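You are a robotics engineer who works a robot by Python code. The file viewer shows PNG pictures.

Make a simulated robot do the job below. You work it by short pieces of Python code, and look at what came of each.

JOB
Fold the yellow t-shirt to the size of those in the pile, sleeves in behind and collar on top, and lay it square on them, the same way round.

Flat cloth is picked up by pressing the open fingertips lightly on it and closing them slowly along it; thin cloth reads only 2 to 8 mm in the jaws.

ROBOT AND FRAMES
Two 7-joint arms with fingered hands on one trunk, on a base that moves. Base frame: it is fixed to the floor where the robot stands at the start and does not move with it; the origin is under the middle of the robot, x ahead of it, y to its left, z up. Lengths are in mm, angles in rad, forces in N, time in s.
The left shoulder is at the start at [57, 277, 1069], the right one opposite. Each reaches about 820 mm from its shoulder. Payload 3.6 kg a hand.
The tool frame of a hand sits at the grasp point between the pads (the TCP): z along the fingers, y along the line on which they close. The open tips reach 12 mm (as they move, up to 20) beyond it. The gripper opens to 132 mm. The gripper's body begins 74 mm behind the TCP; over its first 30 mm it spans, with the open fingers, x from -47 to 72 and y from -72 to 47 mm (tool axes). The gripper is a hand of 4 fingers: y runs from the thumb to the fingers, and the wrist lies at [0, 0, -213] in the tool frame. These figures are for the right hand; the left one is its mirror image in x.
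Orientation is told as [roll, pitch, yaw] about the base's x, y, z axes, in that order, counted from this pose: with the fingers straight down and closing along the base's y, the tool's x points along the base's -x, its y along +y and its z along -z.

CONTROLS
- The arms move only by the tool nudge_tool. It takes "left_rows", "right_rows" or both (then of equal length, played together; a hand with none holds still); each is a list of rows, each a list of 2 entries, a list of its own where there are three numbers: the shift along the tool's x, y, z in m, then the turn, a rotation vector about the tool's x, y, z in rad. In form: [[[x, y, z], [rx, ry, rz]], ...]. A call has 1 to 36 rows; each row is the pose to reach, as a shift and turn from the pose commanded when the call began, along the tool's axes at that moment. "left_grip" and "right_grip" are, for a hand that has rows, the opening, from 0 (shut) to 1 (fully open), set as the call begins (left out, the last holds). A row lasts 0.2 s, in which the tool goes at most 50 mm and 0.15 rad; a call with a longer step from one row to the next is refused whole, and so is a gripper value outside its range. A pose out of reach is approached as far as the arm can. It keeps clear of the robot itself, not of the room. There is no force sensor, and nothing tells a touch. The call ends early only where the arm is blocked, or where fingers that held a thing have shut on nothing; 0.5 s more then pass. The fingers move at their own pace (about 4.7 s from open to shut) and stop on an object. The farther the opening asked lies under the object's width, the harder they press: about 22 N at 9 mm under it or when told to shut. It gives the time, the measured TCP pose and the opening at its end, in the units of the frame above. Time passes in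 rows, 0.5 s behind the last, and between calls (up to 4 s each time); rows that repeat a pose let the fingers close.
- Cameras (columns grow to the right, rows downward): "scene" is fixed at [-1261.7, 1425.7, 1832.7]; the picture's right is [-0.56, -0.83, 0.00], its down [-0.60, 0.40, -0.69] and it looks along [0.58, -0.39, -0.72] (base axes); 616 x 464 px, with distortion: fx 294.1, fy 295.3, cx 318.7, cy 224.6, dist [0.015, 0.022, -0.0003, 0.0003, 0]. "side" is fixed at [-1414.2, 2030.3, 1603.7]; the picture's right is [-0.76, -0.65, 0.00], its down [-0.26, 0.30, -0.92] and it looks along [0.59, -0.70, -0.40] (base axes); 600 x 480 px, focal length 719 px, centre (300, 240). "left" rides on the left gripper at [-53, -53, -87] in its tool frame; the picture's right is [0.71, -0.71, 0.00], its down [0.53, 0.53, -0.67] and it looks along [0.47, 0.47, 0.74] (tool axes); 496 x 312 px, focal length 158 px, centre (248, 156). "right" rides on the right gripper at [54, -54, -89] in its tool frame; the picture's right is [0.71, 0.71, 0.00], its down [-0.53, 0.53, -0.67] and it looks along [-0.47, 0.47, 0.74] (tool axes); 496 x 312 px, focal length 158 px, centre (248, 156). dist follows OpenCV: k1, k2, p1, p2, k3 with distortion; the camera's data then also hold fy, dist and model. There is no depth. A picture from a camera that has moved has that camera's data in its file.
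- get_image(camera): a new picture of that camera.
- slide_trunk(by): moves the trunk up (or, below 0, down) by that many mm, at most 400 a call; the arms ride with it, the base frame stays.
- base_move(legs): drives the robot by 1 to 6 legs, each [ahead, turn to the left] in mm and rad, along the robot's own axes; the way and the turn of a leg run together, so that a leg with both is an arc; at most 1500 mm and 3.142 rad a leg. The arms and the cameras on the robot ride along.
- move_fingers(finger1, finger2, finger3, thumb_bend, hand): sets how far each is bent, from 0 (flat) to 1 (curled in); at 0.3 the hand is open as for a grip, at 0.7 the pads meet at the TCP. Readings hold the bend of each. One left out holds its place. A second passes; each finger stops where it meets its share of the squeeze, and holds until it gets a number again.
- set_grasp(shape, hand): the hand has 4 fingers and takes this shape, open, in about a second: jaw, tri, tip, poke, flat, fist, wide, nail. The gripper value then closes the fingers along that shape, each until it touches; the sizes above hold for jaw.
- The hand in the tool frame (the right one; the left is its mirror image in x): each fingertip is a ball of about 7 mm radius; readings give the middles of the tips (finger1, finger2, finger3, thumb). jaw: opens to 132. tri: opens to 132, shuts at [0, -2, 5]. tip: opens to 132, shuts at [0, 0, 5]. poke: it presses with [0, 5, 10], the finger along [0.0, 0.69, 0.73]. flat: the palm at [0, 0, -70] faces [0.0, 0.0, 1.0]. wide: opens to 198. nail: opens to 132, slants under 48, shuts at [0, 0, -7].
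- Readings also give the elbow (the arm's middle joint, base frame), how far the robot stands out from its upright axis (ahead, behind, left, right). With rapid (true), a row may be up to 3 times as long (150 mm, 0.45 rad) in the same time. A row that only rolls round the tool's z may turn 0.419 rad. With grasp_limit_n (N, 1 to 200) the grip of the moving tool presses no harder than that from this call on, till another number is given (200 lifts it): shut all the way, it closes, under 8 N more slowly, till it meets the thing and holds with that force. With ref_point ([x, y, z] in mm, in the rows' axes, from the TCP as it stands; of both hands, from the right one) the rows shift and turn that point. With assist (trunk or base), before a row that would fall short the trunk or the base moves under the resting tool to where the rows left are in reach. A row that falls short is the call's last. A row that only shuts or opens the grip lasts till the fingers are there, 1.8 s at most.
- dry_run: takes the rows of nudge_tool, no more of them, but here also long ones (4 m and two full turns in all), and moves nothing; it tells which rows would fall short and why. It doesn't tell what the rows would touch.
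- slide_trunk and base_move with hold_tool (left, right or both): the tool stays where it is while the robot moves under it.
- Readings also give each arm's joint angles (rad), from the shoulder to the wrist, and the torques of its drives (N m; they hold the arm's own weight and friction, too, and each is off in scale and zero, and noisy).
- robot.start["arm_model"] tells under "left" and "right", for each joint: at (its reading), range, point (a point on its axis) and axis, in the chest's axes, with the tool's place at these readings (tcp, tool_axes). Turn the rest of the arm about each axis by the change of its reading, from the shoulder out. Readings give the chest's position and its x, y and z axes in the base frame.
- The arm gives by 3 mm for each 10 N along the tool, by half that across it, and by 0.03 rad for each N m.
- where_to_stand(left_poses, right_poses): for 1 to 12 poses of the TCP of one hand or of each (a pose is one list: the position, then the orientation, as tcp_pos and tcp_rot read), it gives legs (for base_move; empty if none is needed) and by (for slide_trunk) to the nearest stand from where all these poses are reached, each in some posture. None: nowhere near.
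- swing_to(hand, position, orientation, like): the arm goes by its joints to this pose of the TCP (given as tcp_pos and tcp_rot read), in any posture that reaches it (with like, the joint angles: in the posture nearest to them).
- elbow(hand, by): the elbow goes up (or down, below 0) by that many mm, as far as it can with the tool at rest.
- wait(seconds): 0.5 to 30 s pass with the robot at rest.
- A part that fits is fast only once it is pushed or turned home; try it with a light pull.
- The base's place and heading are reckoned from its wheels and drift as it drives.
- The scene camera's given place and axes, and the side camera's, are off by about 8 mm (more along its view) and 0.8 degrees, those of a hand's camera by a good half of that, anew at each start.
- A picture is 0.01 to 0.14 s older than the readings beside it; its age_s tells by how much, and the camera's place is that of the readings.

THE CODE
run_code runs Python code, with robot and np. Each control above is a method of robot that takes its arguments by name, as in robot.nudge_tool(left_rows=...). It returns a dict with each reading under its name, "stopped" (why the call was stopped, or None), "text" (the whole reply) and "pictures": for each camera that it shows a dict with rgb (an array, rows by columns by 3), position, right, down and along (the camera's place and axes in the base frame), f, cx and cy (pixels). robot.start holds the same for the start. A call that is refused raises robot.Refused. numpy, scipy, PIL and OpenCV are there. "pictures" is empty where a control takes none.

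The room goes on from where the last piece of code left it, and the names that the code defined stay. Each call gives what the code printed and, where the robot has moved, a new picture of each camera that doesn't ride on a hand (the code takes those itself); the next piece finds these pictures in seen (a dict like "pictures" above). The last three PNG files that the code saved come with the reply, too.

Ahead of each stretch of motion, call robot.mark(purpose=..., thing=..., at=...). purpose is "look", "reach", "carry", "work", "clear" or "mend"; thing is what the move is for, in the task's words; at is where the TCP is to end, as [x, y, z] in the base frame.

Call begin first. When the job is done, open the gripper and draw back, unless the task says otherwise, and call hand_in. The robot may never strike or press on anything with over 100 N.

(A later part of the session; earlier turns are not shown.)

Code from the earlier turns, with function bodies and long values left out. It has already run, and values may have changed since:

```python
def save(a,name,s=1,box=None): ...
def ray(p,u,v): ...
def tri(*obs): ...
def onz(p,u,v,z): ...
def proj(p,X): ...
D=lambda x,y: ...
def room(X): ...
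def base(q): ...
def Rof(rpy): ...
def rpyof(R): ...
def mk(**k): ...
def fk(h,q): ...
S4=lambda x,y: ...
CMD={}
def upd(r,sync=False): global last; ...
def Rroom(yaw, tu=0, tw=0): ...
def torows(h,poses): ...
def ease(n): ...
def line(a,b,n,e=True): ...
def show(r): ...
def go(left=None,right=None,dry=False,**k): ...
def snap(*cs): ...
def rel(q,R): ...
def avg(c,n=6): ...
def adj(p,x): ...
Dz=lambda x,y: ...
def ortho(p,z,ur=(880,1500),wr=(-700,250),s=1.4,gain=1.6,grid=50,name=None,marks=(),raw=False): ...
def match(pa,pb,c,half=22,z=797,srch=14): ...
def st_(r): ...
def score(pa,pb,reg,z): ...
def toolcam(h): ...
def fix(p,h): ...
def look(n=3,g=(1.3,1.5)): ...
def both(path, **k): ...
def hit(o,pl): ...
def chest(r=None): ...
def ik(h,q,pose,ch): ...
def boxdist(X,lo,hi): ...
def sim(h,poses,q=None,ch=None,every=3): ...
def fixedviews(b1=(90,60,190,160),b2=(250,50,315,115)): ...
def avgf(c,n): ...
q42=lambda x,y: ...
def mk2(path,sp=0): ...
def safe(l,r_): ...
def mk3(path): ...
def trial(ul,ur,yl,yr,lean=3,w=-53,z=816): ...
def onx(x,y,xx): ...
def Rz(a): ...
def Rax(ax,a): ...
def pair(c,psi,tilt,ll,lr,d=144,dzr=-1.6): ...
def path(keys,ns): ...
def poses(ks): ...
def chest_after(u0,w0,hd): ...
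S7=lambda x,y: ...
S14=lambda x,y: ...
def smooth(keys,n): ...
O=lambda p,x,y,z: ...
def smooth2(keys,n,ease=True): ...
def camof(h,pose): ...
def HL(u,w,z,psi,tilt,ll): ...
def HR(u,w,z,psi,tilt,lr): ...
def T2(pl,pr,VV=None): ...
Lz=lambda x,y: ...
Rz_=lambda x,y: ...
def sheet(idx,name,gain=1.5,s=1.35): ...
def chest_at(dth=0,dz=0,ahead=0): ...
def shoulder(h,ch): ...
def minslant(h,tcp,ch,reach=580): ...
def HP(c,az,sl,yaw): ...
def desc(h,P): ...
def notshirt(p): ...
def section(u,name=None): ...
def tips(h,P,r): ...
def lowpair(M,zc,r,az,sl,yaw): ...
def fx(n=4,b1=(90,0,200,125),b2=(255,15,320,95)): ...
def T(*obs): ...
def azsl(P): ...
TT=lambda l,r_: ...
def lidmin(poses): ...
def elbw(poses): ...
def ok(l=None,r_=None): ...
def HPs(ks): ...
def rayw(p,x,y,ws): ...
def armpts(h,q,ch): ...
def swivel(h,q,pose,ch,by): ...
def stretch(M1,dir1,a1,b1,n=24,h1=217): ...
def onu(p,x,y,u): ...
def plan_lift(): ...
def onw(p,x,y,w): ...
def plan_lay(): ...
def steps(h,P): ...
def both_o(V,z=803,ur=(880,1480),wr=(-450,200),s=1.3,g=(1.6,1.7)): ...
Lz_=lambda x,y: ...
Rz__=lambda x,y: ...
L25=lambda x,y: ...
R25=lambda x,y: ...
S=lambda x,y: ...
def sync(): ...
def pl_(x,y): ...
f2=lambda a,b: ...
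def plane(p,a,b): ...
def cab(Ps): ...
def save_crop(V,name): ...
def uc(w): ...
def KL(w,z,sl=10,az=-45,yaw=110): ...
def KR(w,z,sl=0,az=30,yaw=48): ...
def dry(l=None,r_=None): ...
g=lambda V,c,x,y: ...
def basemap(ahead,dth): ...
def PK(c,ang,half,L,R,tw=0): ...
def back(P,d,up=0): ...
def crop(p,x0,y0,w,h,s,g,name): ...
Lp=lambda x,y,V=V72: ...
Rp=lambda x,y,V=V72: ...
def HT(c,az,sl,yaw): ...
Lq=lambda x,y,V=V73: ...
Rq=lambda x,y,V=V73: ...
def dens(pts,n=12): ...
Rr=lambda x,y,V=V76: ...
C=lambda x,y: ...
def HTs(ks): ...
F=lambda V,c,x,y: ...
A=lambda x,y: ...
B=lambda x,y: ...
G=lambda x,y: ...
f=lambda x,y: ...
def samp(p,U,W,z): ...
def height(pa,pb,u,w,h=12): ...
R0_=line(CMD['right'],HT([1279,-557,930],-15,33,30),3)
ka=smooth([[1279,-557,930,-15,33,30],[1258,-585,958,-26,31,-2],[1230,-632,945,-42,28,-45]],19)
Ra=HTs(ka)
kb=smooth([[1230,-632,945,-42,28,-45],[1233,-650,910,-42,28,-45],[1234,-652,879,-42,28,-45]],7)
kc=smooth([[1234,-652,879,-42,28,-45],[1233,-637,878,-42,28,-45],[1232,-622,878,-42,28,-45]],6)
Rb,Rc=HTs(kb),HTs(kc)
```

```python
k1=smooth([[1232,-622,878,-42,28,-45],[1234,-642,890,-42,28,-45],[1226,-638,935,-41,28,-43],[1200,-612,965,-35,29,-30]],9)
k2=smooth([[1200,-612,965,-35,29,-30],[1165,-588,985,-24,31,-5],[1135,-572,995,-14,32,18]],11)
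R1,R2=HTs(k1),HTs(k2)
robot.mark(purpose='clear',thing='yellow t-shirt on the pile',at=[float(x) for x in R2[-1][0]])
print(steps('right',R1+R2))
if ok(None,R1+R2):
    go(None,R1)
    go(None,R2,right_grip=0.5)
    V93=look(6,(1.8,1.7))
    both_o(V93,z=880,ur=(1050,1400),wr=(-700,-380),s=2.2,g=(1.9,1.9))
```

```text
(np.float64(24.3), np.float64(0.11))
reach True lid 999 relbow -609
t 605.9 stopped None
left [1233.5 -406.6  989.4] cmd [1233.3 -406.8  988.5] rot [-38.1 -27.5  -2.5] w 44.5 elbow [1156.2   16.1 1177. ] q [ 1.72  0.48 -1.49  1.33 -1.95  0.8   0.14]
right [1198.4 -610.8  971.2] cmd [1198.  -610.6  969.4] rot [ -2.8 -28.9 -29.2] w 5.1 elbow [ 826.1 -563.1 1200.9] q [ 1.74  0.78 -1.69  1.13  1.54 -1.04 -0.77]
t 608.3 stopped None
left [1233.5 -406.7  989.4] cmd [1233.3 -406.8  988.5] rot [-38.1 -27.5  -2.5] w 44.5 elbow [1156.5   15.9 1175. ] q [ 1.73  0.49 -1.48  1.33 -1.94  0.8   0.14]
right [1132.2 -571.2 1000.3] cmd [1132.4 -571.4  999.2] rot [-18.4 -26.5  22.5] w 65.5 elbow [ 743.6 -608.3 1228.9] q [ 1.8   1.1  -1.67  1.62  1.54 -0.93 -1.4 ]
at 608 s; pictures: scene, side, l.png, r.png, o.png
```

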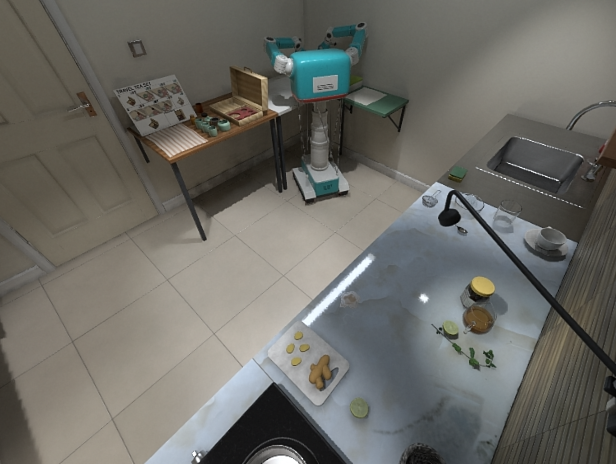

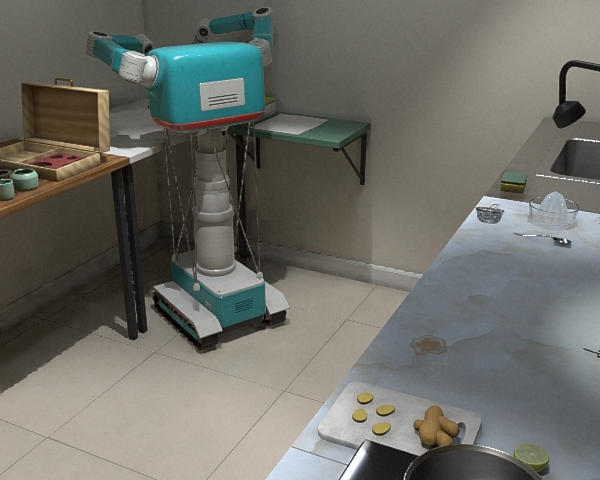

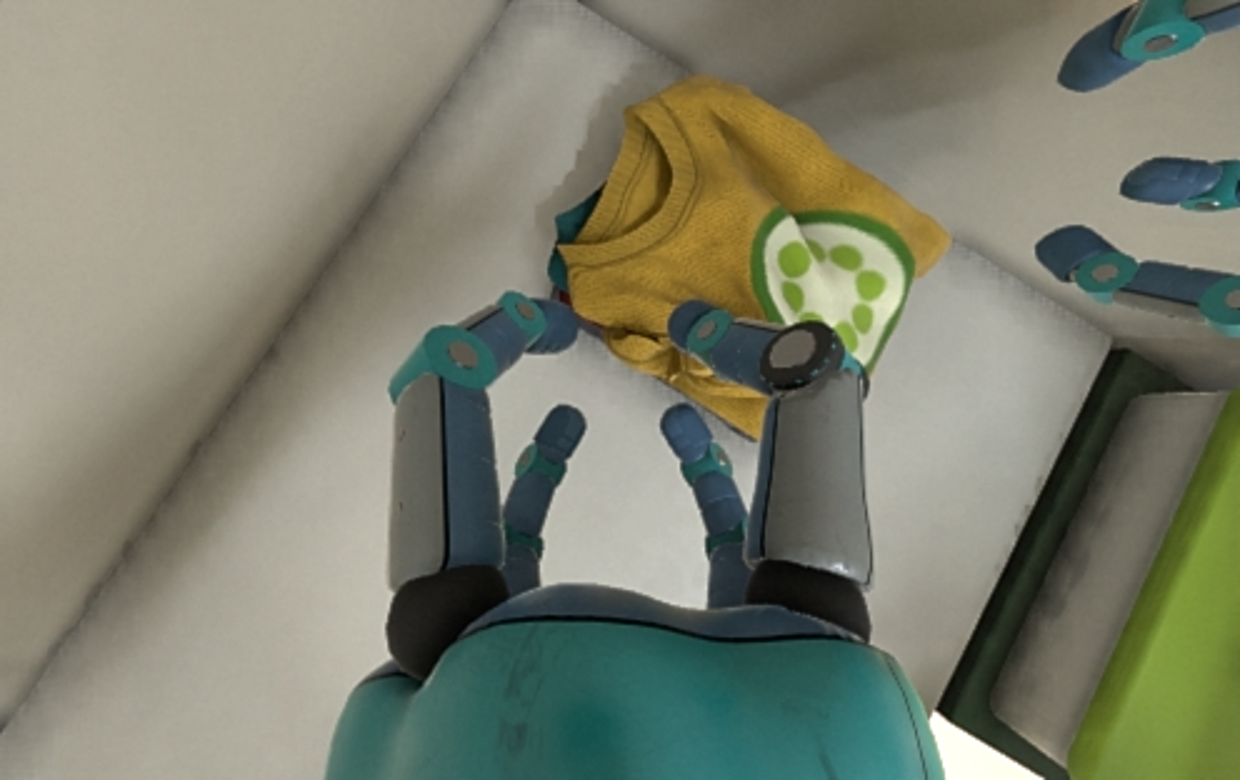

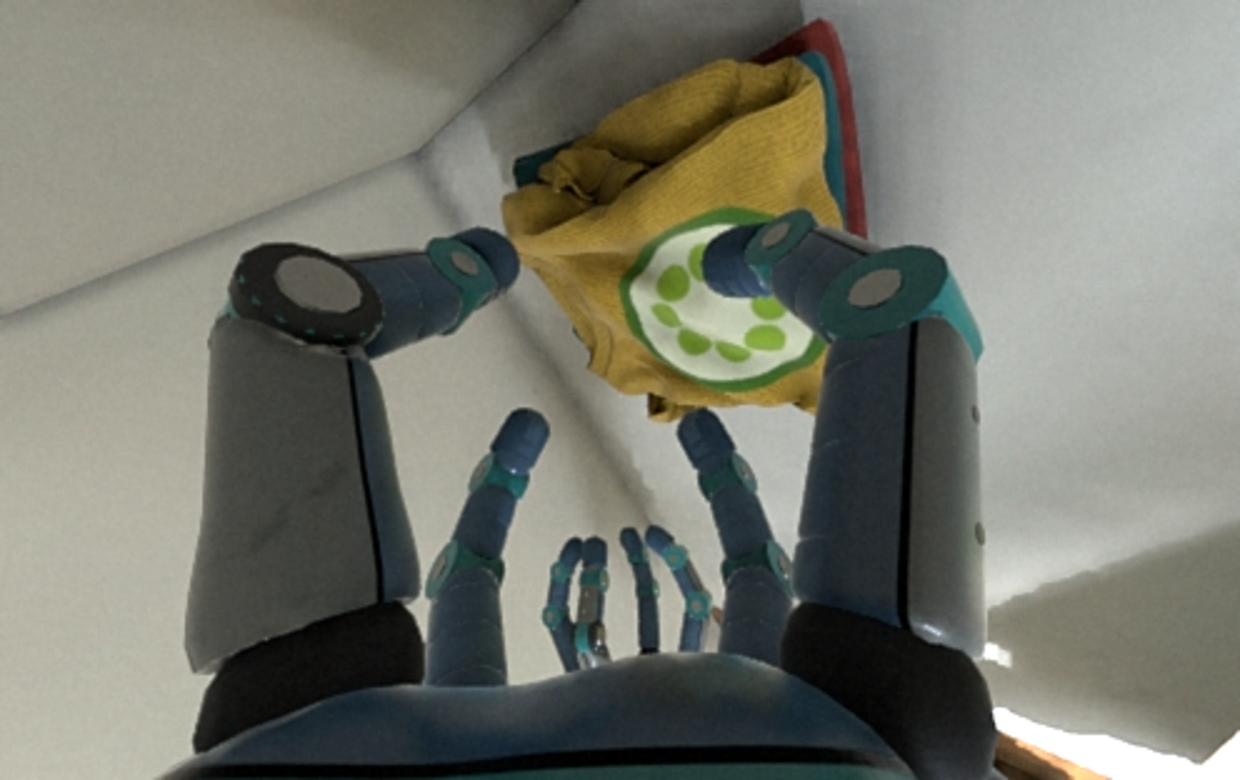

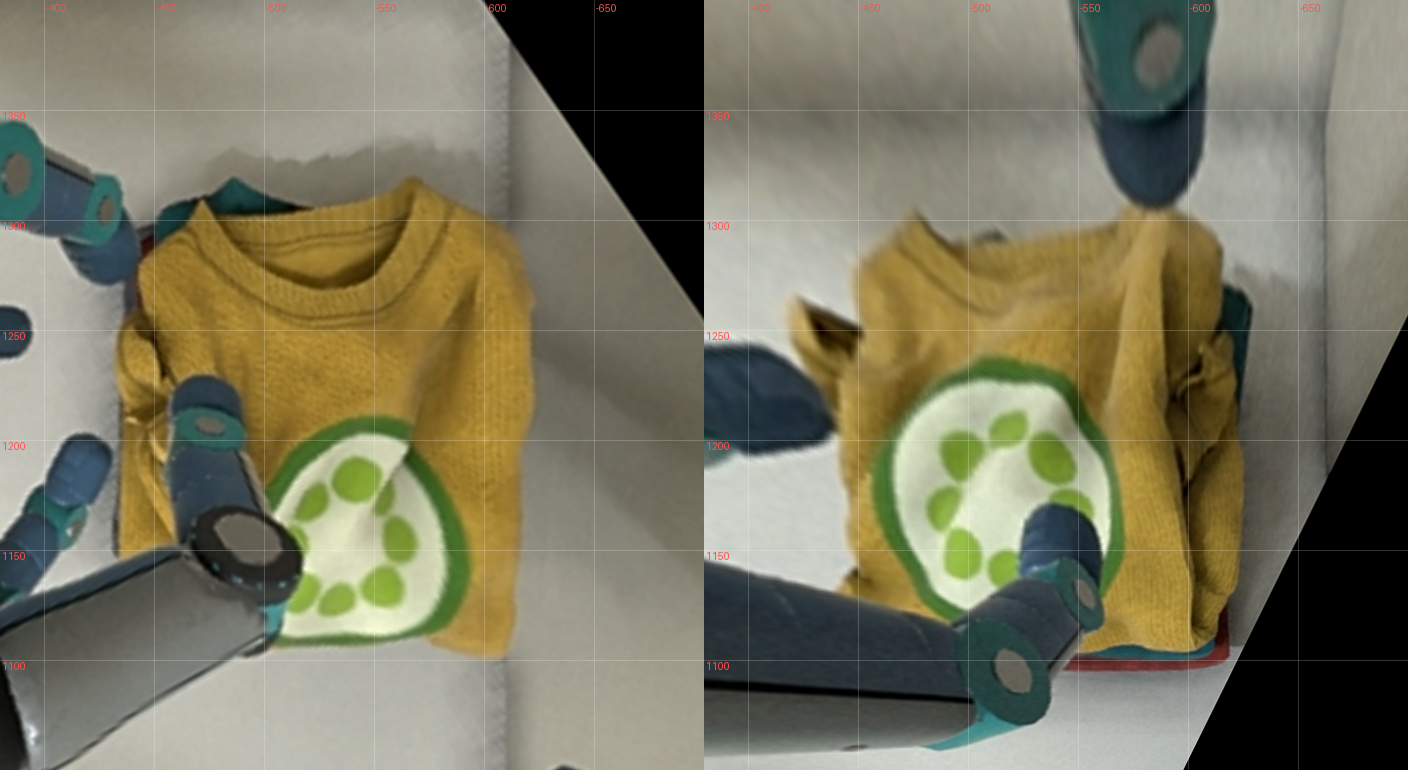

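```python
crop(V93['left'],210,20,180,165,6,2.3,'l.png')
crop(V93['right'],185,0,180,180,6,2.0,'r.png')
```

```text
at 608 s; pictures: l.png, r.png
```

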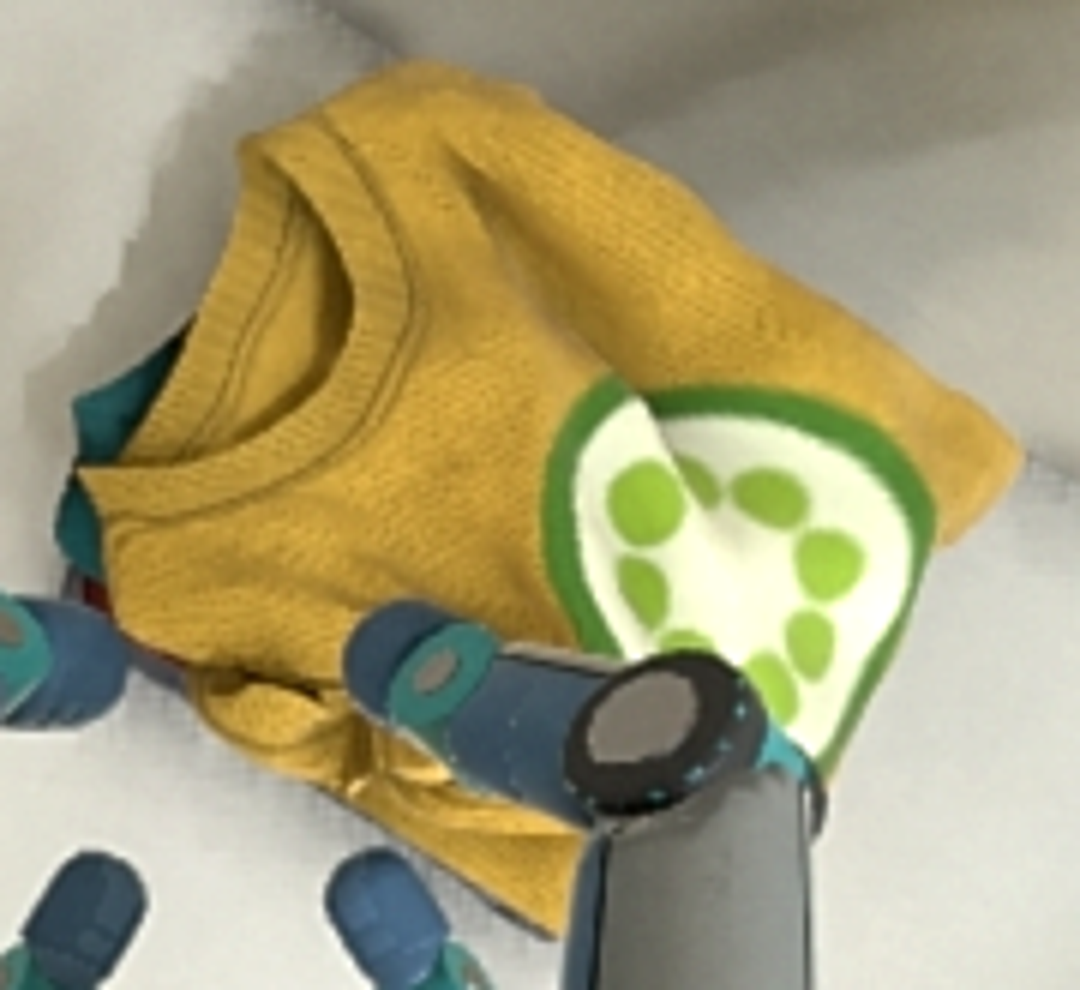

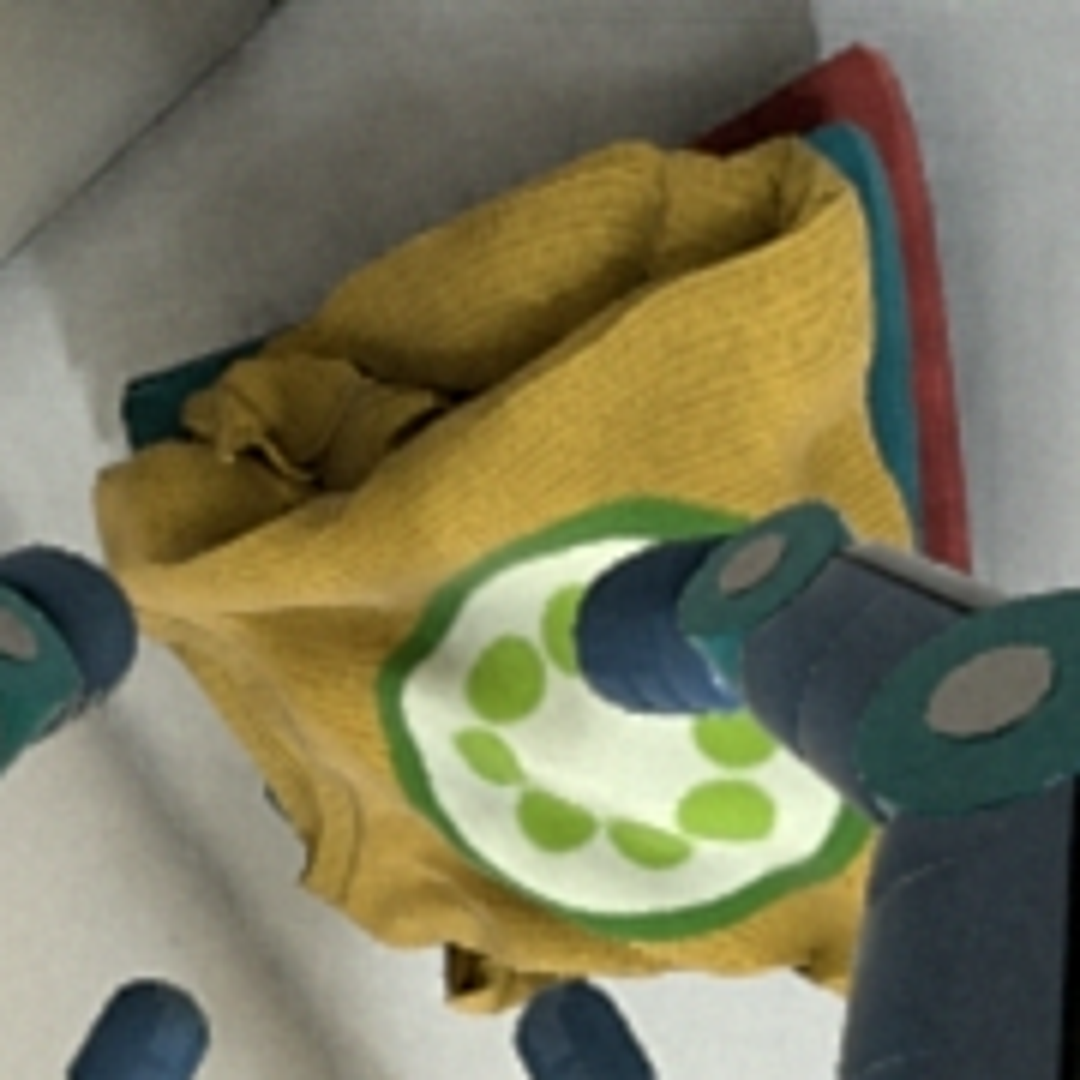

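```python
A=lambda x,y:(V93['left'],210+(x+.5)/6-.5,20+(y+.5)/6-.5)
B=lambda x,y:(V93['right'],185+(x+.5)/6-.5,(y+.5)/6-.5)
print('Lneck',T(A(78,468),B(302,882)),'Lsh',T(A(115,620),B(385,945)),'Rsh',T(A(420,62),B(98,480)))
print('Rcorner',T(A(1022,455),B(850,190)),'hemL',T(A(215,725),B(452,1000)))
for a,b in [((645,503),(490,757)),((697,482),(505,678)),((642,592),(555,820)),((770,497),(575,630)),((810,645),(735,738)),((770,688),(727,812)),((612,378),(385,690))]:
    print('spot',T(A(*a),B(*b)))
rid=dens([(120,590),(250,570),(400,520),(520,440),(650,350),(800,250)])
for p in [(540,100),(680,180),(760,260),(870,330),(950,390)]:
    c=[(T(A(*p),B(*q)),q) for q in rid];c.sort(key=lambda t:sum(t[0][1]));print('ridge',p,c[0][0])
print('teal',room(onz(*B(845,125),850)).round(),room(onz(*B(125,388),850)).round(),room(onz(*A(75,400),855)).round(),room(onz(*A(57,535),850)).round())
```

```text
Lneck (array([1312., -474.,  874.]), [0.9, 0.9]) Lsh (array([1284., -446.,  875.]), [0.7, 0.7]) Rsh (array([1293., -615.,  877.]), [0.3, 0.3])
Rcorner (array([1105., -604.,  884.]), [0.6, 0.6]) hemL (array([1249., -435.,  889.]), [2.3, 2.3])
spot (array([1188., -530.,  900.]), [0.6, 0.6])
spot (array([1179., -546.,  895.]), [1.5, 1.5])
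spot (array([1178., -512.,  900.]), [0.6, 0.6])
spot (array([1161., -553.,  893.]), [0.8, 0.8])
spot (array([1135., -525.,  894.]), [0.5, 0.5])
spot (array([1140., -509.,  897.]), [0.5, 0.5])
spot (array([1209., -551.,  900.]), [0.3, 0.3])
ridge (540, 100) (array([1257., -592.,  910.]), [0.6, 0.6])
ridge (680, 180) (array([1221., -590.,  916.]), [0.5, 0.5])
ridge (760, 260) (array([1196., -588.,  910.]), [0.2, 0.2])
ridge (870, 330) (array([1164., -590.,  907.]), [0.1, 0.1])
ridge (950, 390) (array([1137., -596.,  899.]), [0.1, 0.1])
teal [1112. -610.  850.] [1296. -631.  850.] [1329. -496.  855.] [1315. -462.  850.]
at 608 s; pictures: none, as the robot has not moved
```

```python
k1=smooth([[1135,-572,995,-14,32,18],[1195,-574,965,-16,29,8],[1226,-579,930,-18,26,0],[1228,-586,900,-18,26,0]],12)
k2=smooth([[1228,-586,900,-18,26,0],[1228,-594,894,-18,26,0],[1228,-602,893,-18,26,0]],5)
k3=smooth([[1228,-602,893,-18,26,0],[1222,-602,925,-18,27,1],[1185,-590,975,-16,30,8],[1140,-574,1000,-14,32,16]],12)
R1,R2,R3=HTs(k1),HTs(k2),HTs(k3)
print(steps('right',R1+R2+R3),tips('right',R2[-1],20));desc('right',R2[-1])
robot.mark(purpose='work',thing='front of the yellow t-shirt, smoothed flat',at=[float(x) for x in R2[-1][0]])
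if ok(None,R1+R2+R3):
    go(None,R1+R2,right_grip=0.2)
    V94=look(3,(1.8,1.7))
    robot.mark(purpose='clear',thing='yellow t-shirt on the pile',at=[float(x) for x in R3[-1][0]])
    go(None,R3,right_grip=0.5)
    V95=look(6,(1.8,1.7))
    both_o(V95,z=880,ur=(1050,1400),wr=(-700,-380),s=2.2,g=(1.9,1.9))
```

```text
(np.float64(25.1), np.float64(0.063)) [[1210. -603.  885.]
 [1229. -582.  890.]
 [1246. -601.  901.]
 [1227. -622.  896.]]
right z [ 0.42 -0.14 -0.9 ] cam [1139. -644.  961.] wrist [1137. -572. 1089.] tips30 [[1201.0, -603.0, 880.0], [1229.0, -572.0, 889.0], [1255.0, -601.0, 906.0], [1227.0, -632.0, 897.0]]
reach True lid 999 relbow -607
t 612.1 stopped None
left [1233.4 -406.7  989.3] cmd [1233.3 -406.8  988.5] rot [-38.1 -27.5  -2.5] w 44.5 elbow [1156.7   16.1 1176. ] q [ 1.73  0.49 -1.48  1.33 -1.94  0.8   0.14]
right [1225.9 -601.4  898.6] cmd [1225.9 -601.3  897.5] rot [ -8.8 -24.5   1.7] w 25.7 elbow [ 853.2 -545.1 1146. ] q [ 1.6   0.64 -1.66  0.87  1.7  -0.93 -1.48]
t 615.0 stopped None
left [1233.5 -406.6  989.4] cmd [1233.3 -406.8  988.5] rot [-38.1 -27.5  -2.5] w 44.5 elbow [1156.4   16.  1175.1] q [ 1.73  0.49 -1.48  1.33 -1.94  0.8   0.14]
right [1137.6 -573.5 1005.3] cmd [1137.4 -573.4 1004.2] rot [-17.7 -27.5  20.2] w 65.9 elbow [ 747.3 -606.6 1231. ] q [ 1.8   1.09 -1.67  1.6   1.54 -0.93 -1.38]
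at 615 s; pictures: scene, side, l.png, r.png, o.png
```

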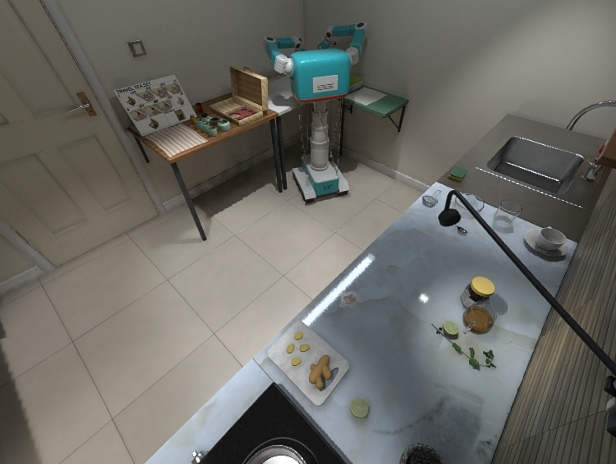

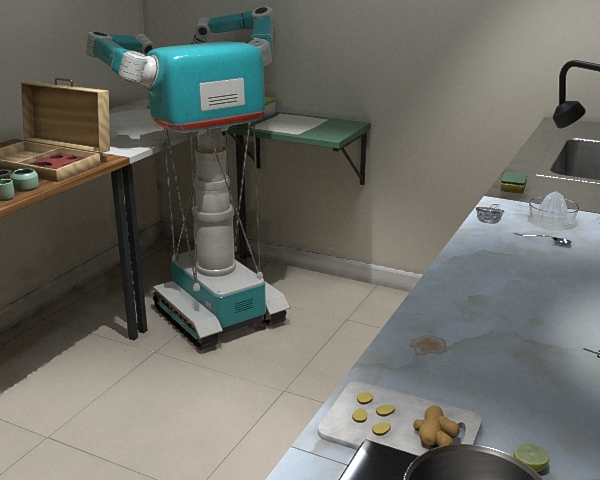

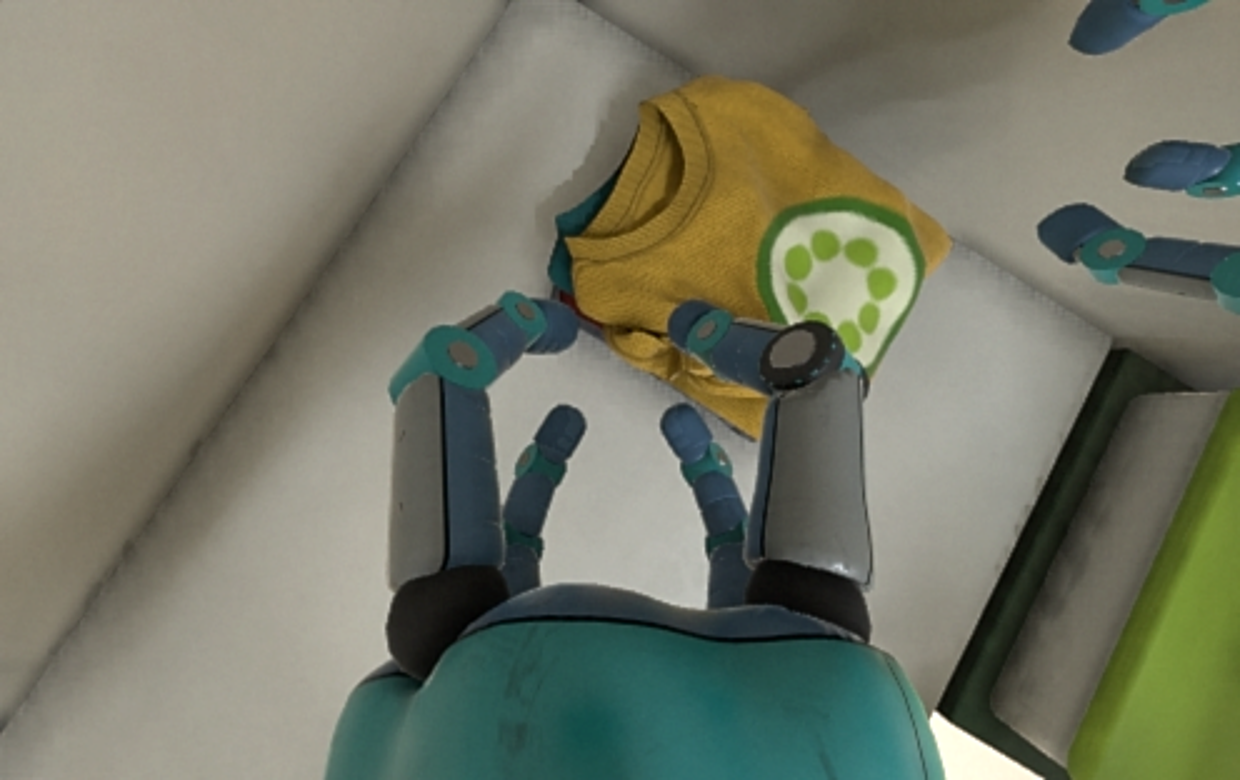

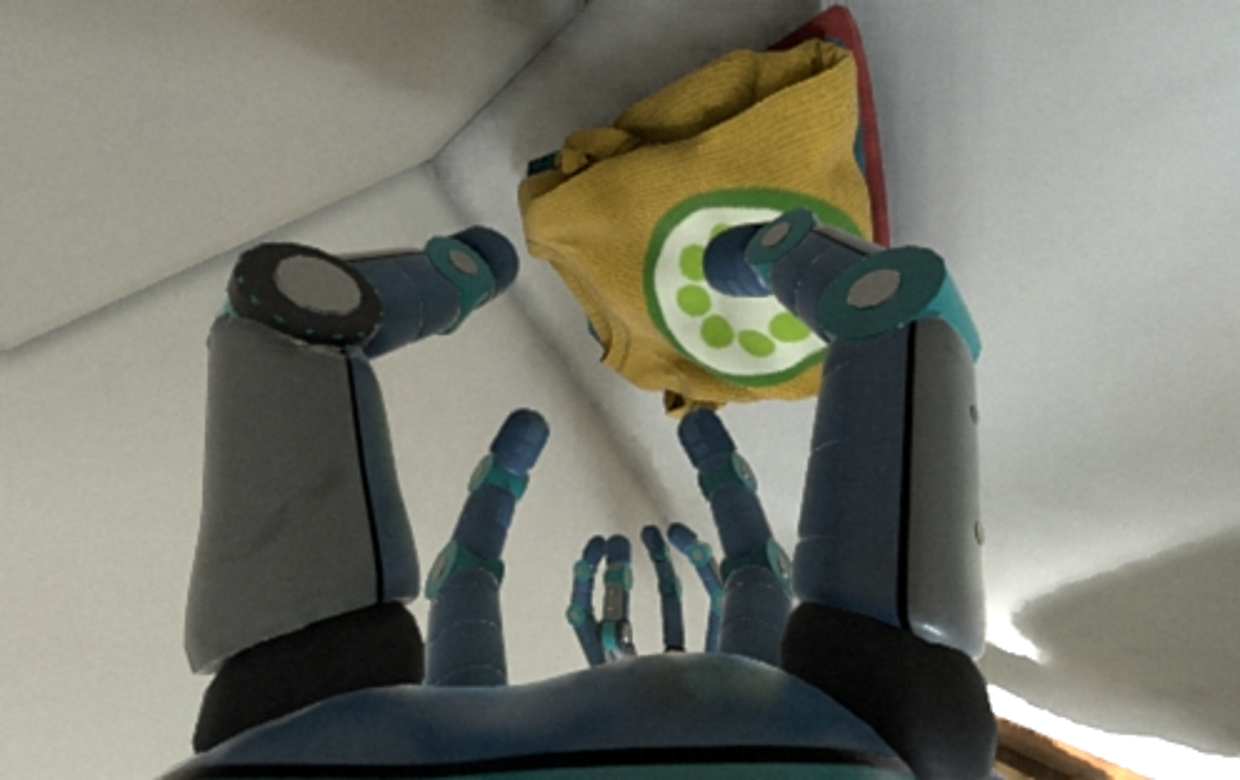

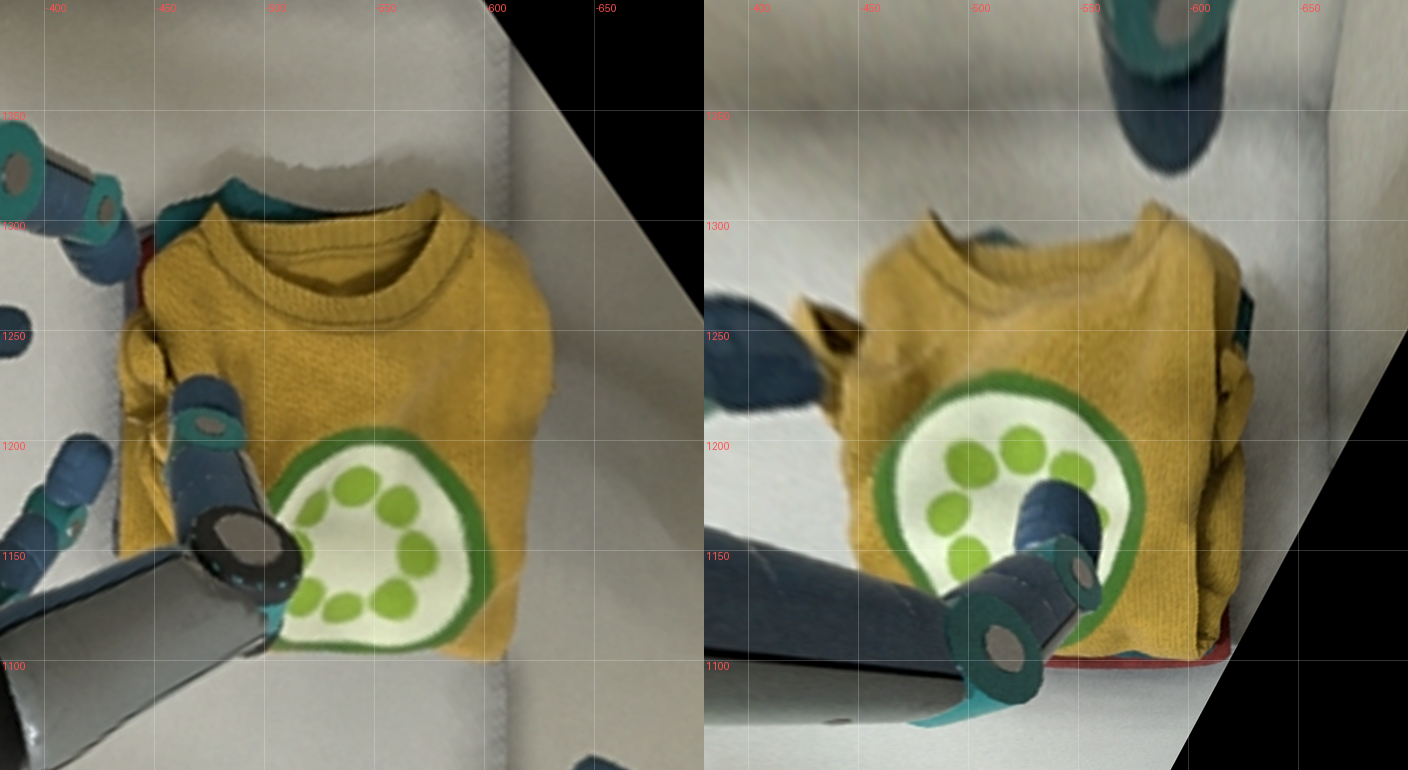

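```python
k1=smooth([[1235,-410,985,-62,46,-12],[1218,-455,962,-68,45,-21],[1205,-492,935,-72,44,-27]],9)
L1=HTs(k1)
robot.mark(purpose='reach',thing='left edge of the front of the yellow t-shirt',at=[float(x) for x in HT([1205,-497,903],-72,44,-27)[0]])
print(steps('left',L1),tips('left',L1[-1],29))
if ok(L1+line(L1[-1],HT([1205,-497,900],-72,44,-27),4),None):
    go(L1,None)
    V96=look(6,(1.8,1.7))
    both_o(V96,z=890,ur=(1050,1400),wr=(-700,-380),s=2.2,g=(1.9,1.9))
```

```text
(np.float64(16.6), np.float64(0.045)) [[1229. -500.  949.]
 [1220. -472.  921.]
 [1181. -484.  921.]
 [1190. -512.  949.]]
reach True lid 114 relbow 0
t 617.8 stopped None
left [1203.9 -488.6  940.2] cmd [1203.9 -488.7  938.6] rot [-34.4 -29.3 -17.7] w 44.5 elbow [1106.4  -64.3 1126. ] q [ 1.67  0.15 -1.43  0.84 -1.71  0.72 -0.42]
right [1137.7 -573.6 1005. ] cmd [1137.4 -573.4 1004.2] rot [-17.6 -27.4  20.2] w 65.9 elbow [ 747.3 -606.6 1231. ] q [ 1.8   1.09 -1.67  1.6   1.55 -0.93 -1.38]
at 618 s; pictures: scene, side, l.png, r.png, o.png
```

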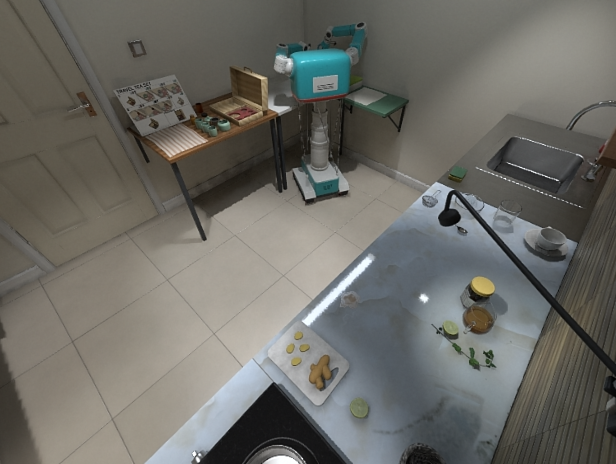

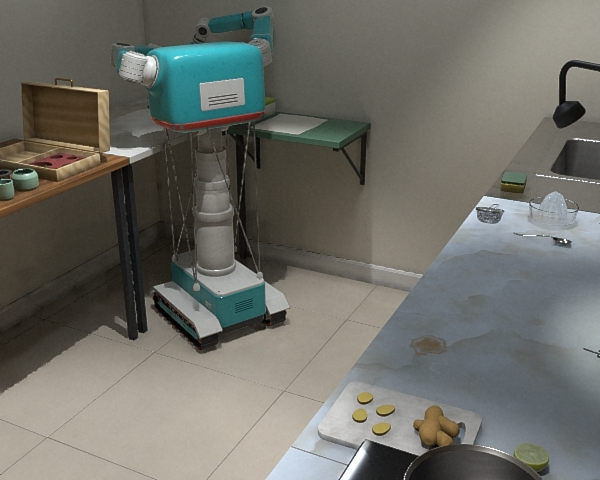

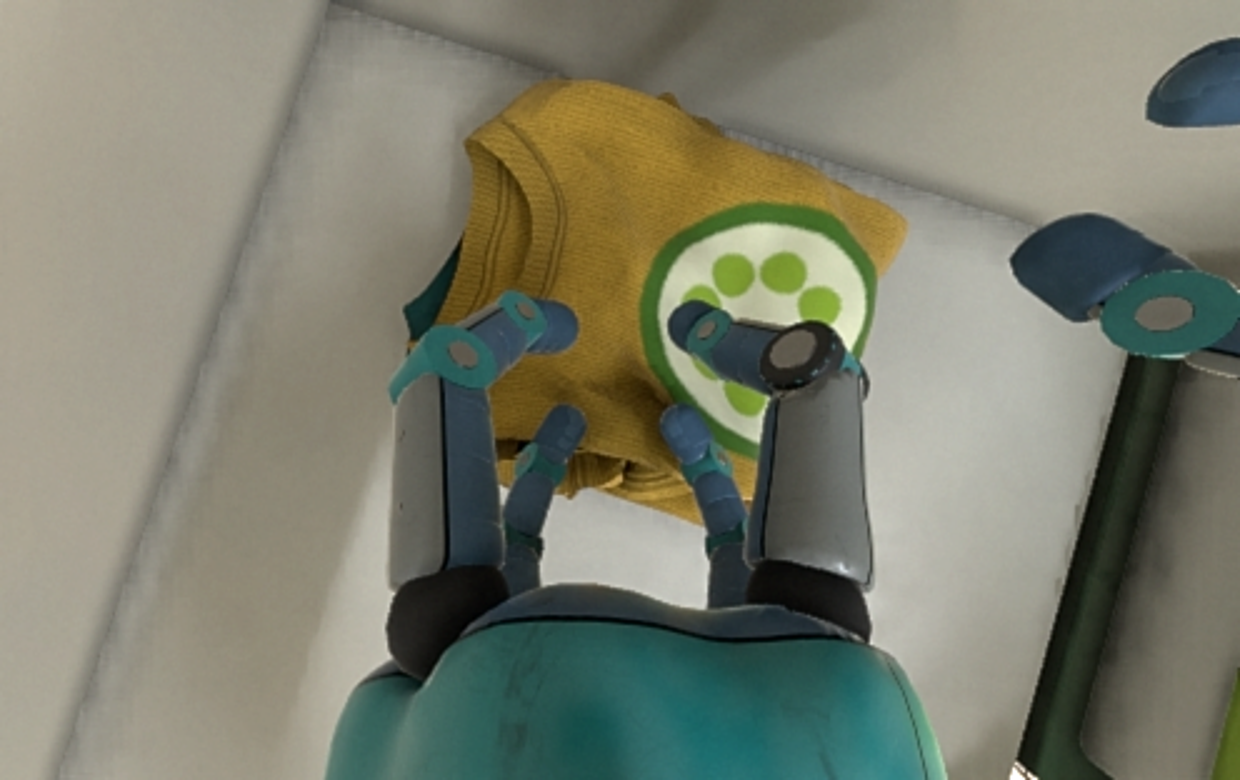

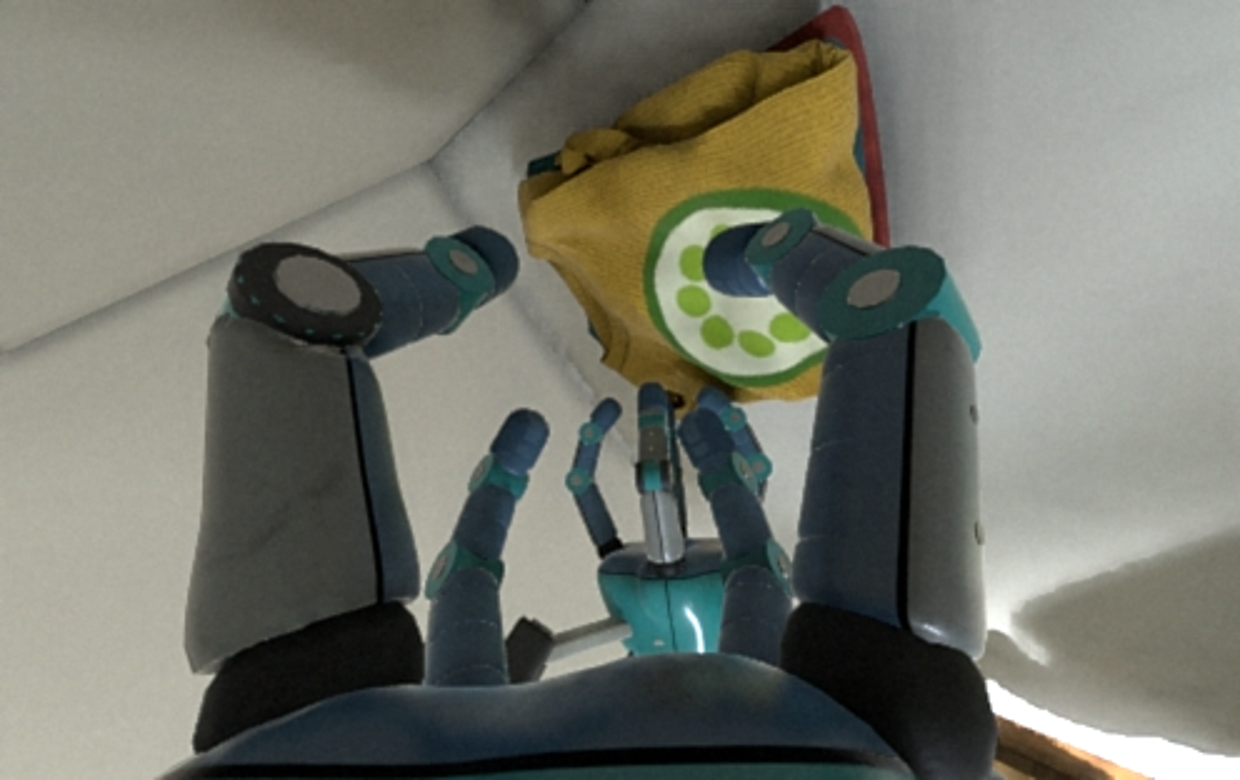

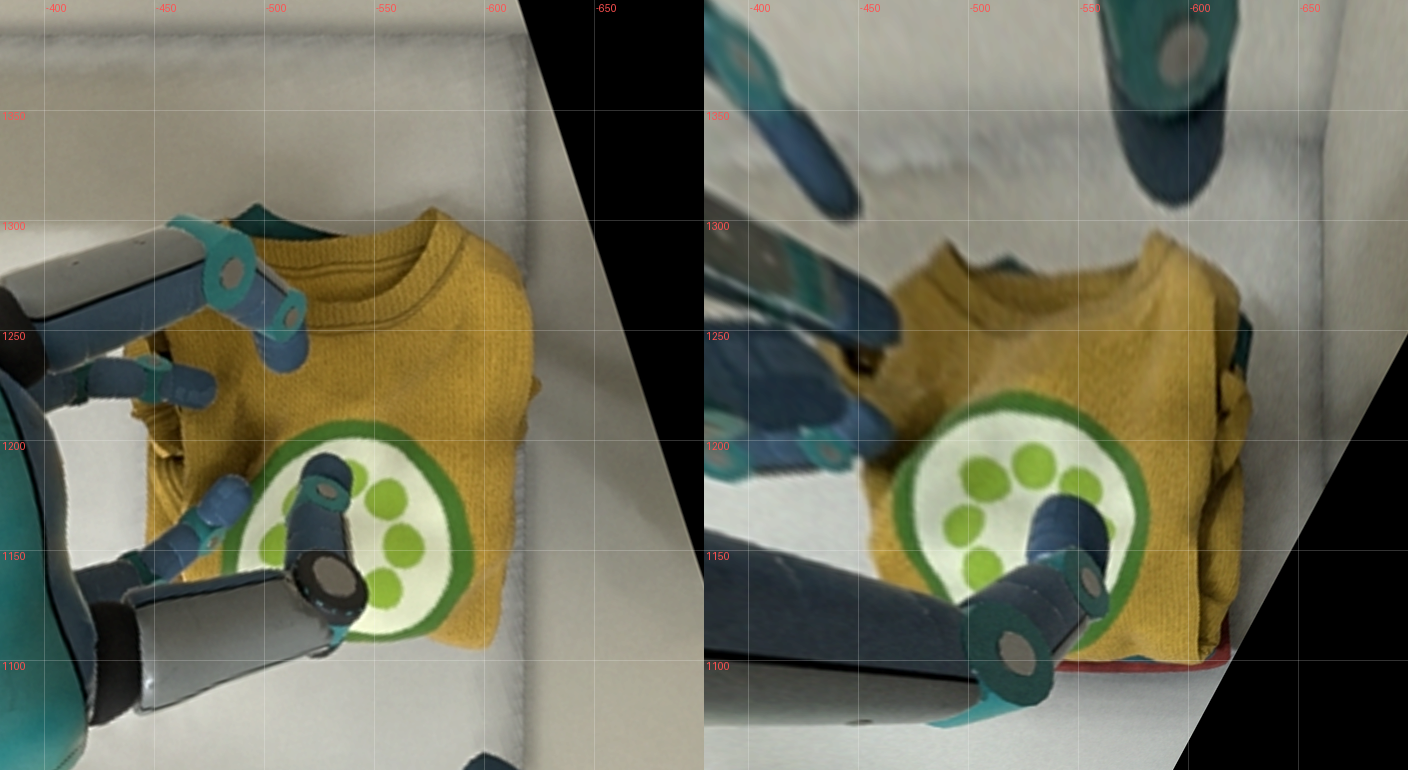

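```python
for u,w in [(1200,-478),(1185,-480),(1225,-480),(1240,-485)]:print(u,w,height(V96['left'],V95['right'],u,w,9),height(V96['left'],V95['left'],u,w,9))
k1=smooth([[1205,-492,935,-72,44,-27],[1205,-496,912,-72,44,-27],[1205,-494,900,-72,44,-27]],5)
k2=smooth([[1205,-494,900,-72,44,-27],[1205,-485,898,-72,44,-27],[1205,-476,898,-72,44,-27]],5)
k3=smooth([[1205,-476,898,-72,44,-27],[1204,-468,935,-71,44,-26],[1203,-425,985,-66,45,-20],[1200,-370,1010,-62,46,-12]],13)
L1,L2,L3=HTs(k1),HTs(k2),HTs(k3)
print(steps('left',L1+L2+L3),tips('left',L2[-1],29))
robot.mark(purpose='work',thing='left edge of the front of the yellow t-shirt, smoothed flat',at=[float(x) for x in L2[-1][0]])
if ok(L1+L2+L3,None):
    go(L1+L2,None)
    V97=look(4,(1.8,1.7))
```

```text
1200 -478 (903, np.float64(0.8)) (861, np.float64(0.14))
1185 -480 (863, np.float64(0.59)) (855, np.float64(0.2))
1225 -480 (906, np.float64(0.68)) (906, np.float64(0.63))
1240 -485 (891, np.float64(0.77)) (901, np.float64(0.45))
(np.float64(23.9), np.float64(0.041)) [[1229. -484.  912.]
 [1220. -456.  884.]
 [1181. -468.  884.]
 [1190. -496.  912.]]
reach True lid 114 relbow 0
t 620.1 stopped None
left [1204.  -472.3  903.5] cmd [1203.9 -472.7  901.6] rot [-34.4 -29.2 -17.8] w 43.7 elbow [1118.4  -48.9 1110.9] q [ 1.61  0.2  -1.48  0.94 -1.79  0.65 -0.33]
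right [1137.6 -573.6 1005. ] cmd [1137.4 -573.4 1004.2] rot [-17.6 -27.4  20.2] w 65.9 elbow [ 747.3 -606.6 1231. ] q [ 1.8   1.09 -1.67  1.6   1.55 -0.93 -1.38]
at 620 s; pictures: scene, side, l.png, r.png
```

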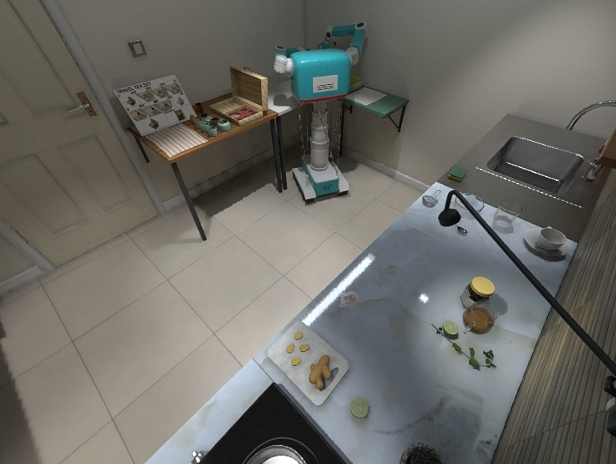

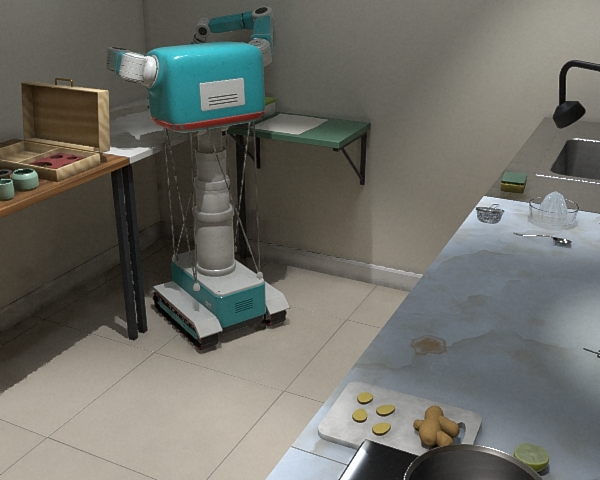

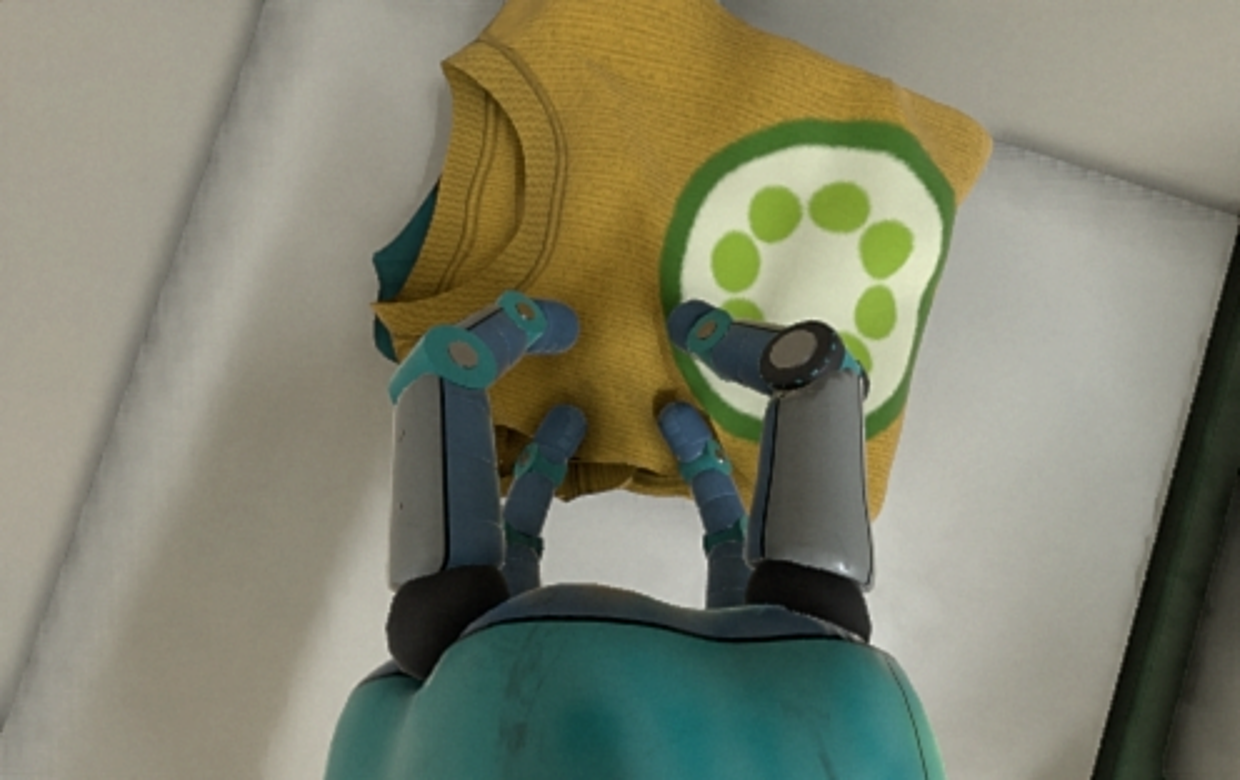

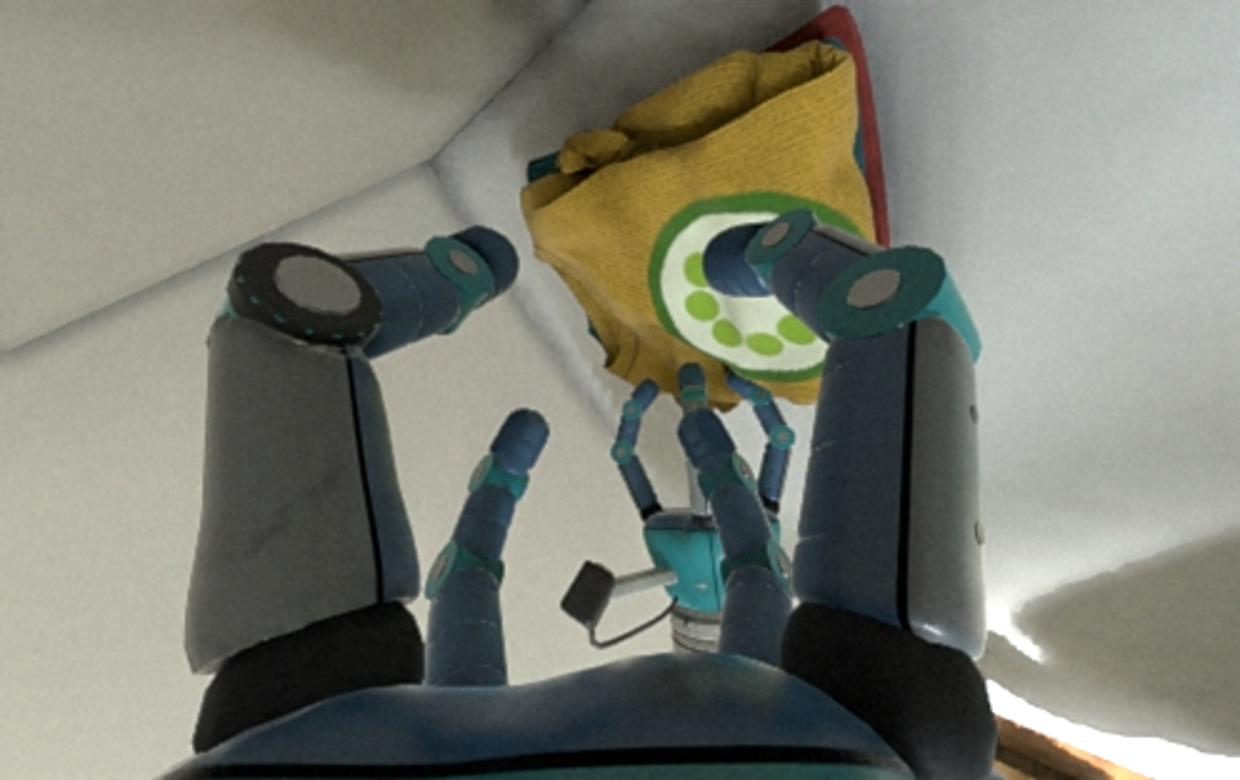

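```python
robot.mark(purpose='clear',thing='yellow t-shirt on the pile',at=[float(x) for x in L3[-1][0]])
if ok(L3,None):
    go(L3,None,left_grip=0.5)
    V98=look(8,(1.8,1.7))
    both_o(V98,z=880,ur=(1050,1400),wr=(-700,-380),s=2.2,g=(1.9,1.9))
```

```text
reach True lid 114 relbow 0
t 623.1 stopped None
left [1198.6 -366.5 1014.9] cmd [1198.3 -366.8 1013.5] rot [-38.4 -27.4  -2.2] w 65.9 elbow [1165.8   53.8 1203.1] q [ 1.78  0.63 -1.48  1.62 -2.    0.88  0.32]
right [1137.6 -573.4 1004.9] cmd [1137.4 -573.4 1004.2] rot [-17.6 -27.4  20.2] w 65.9 elbow [ 747.3 -606.6 1231. ] q [ 1.8   1.09 -1.67  1.6   1.54 -0.93 -1.38]
at 623 s; pictures: scene, side, l.png, r.png, o.png
```

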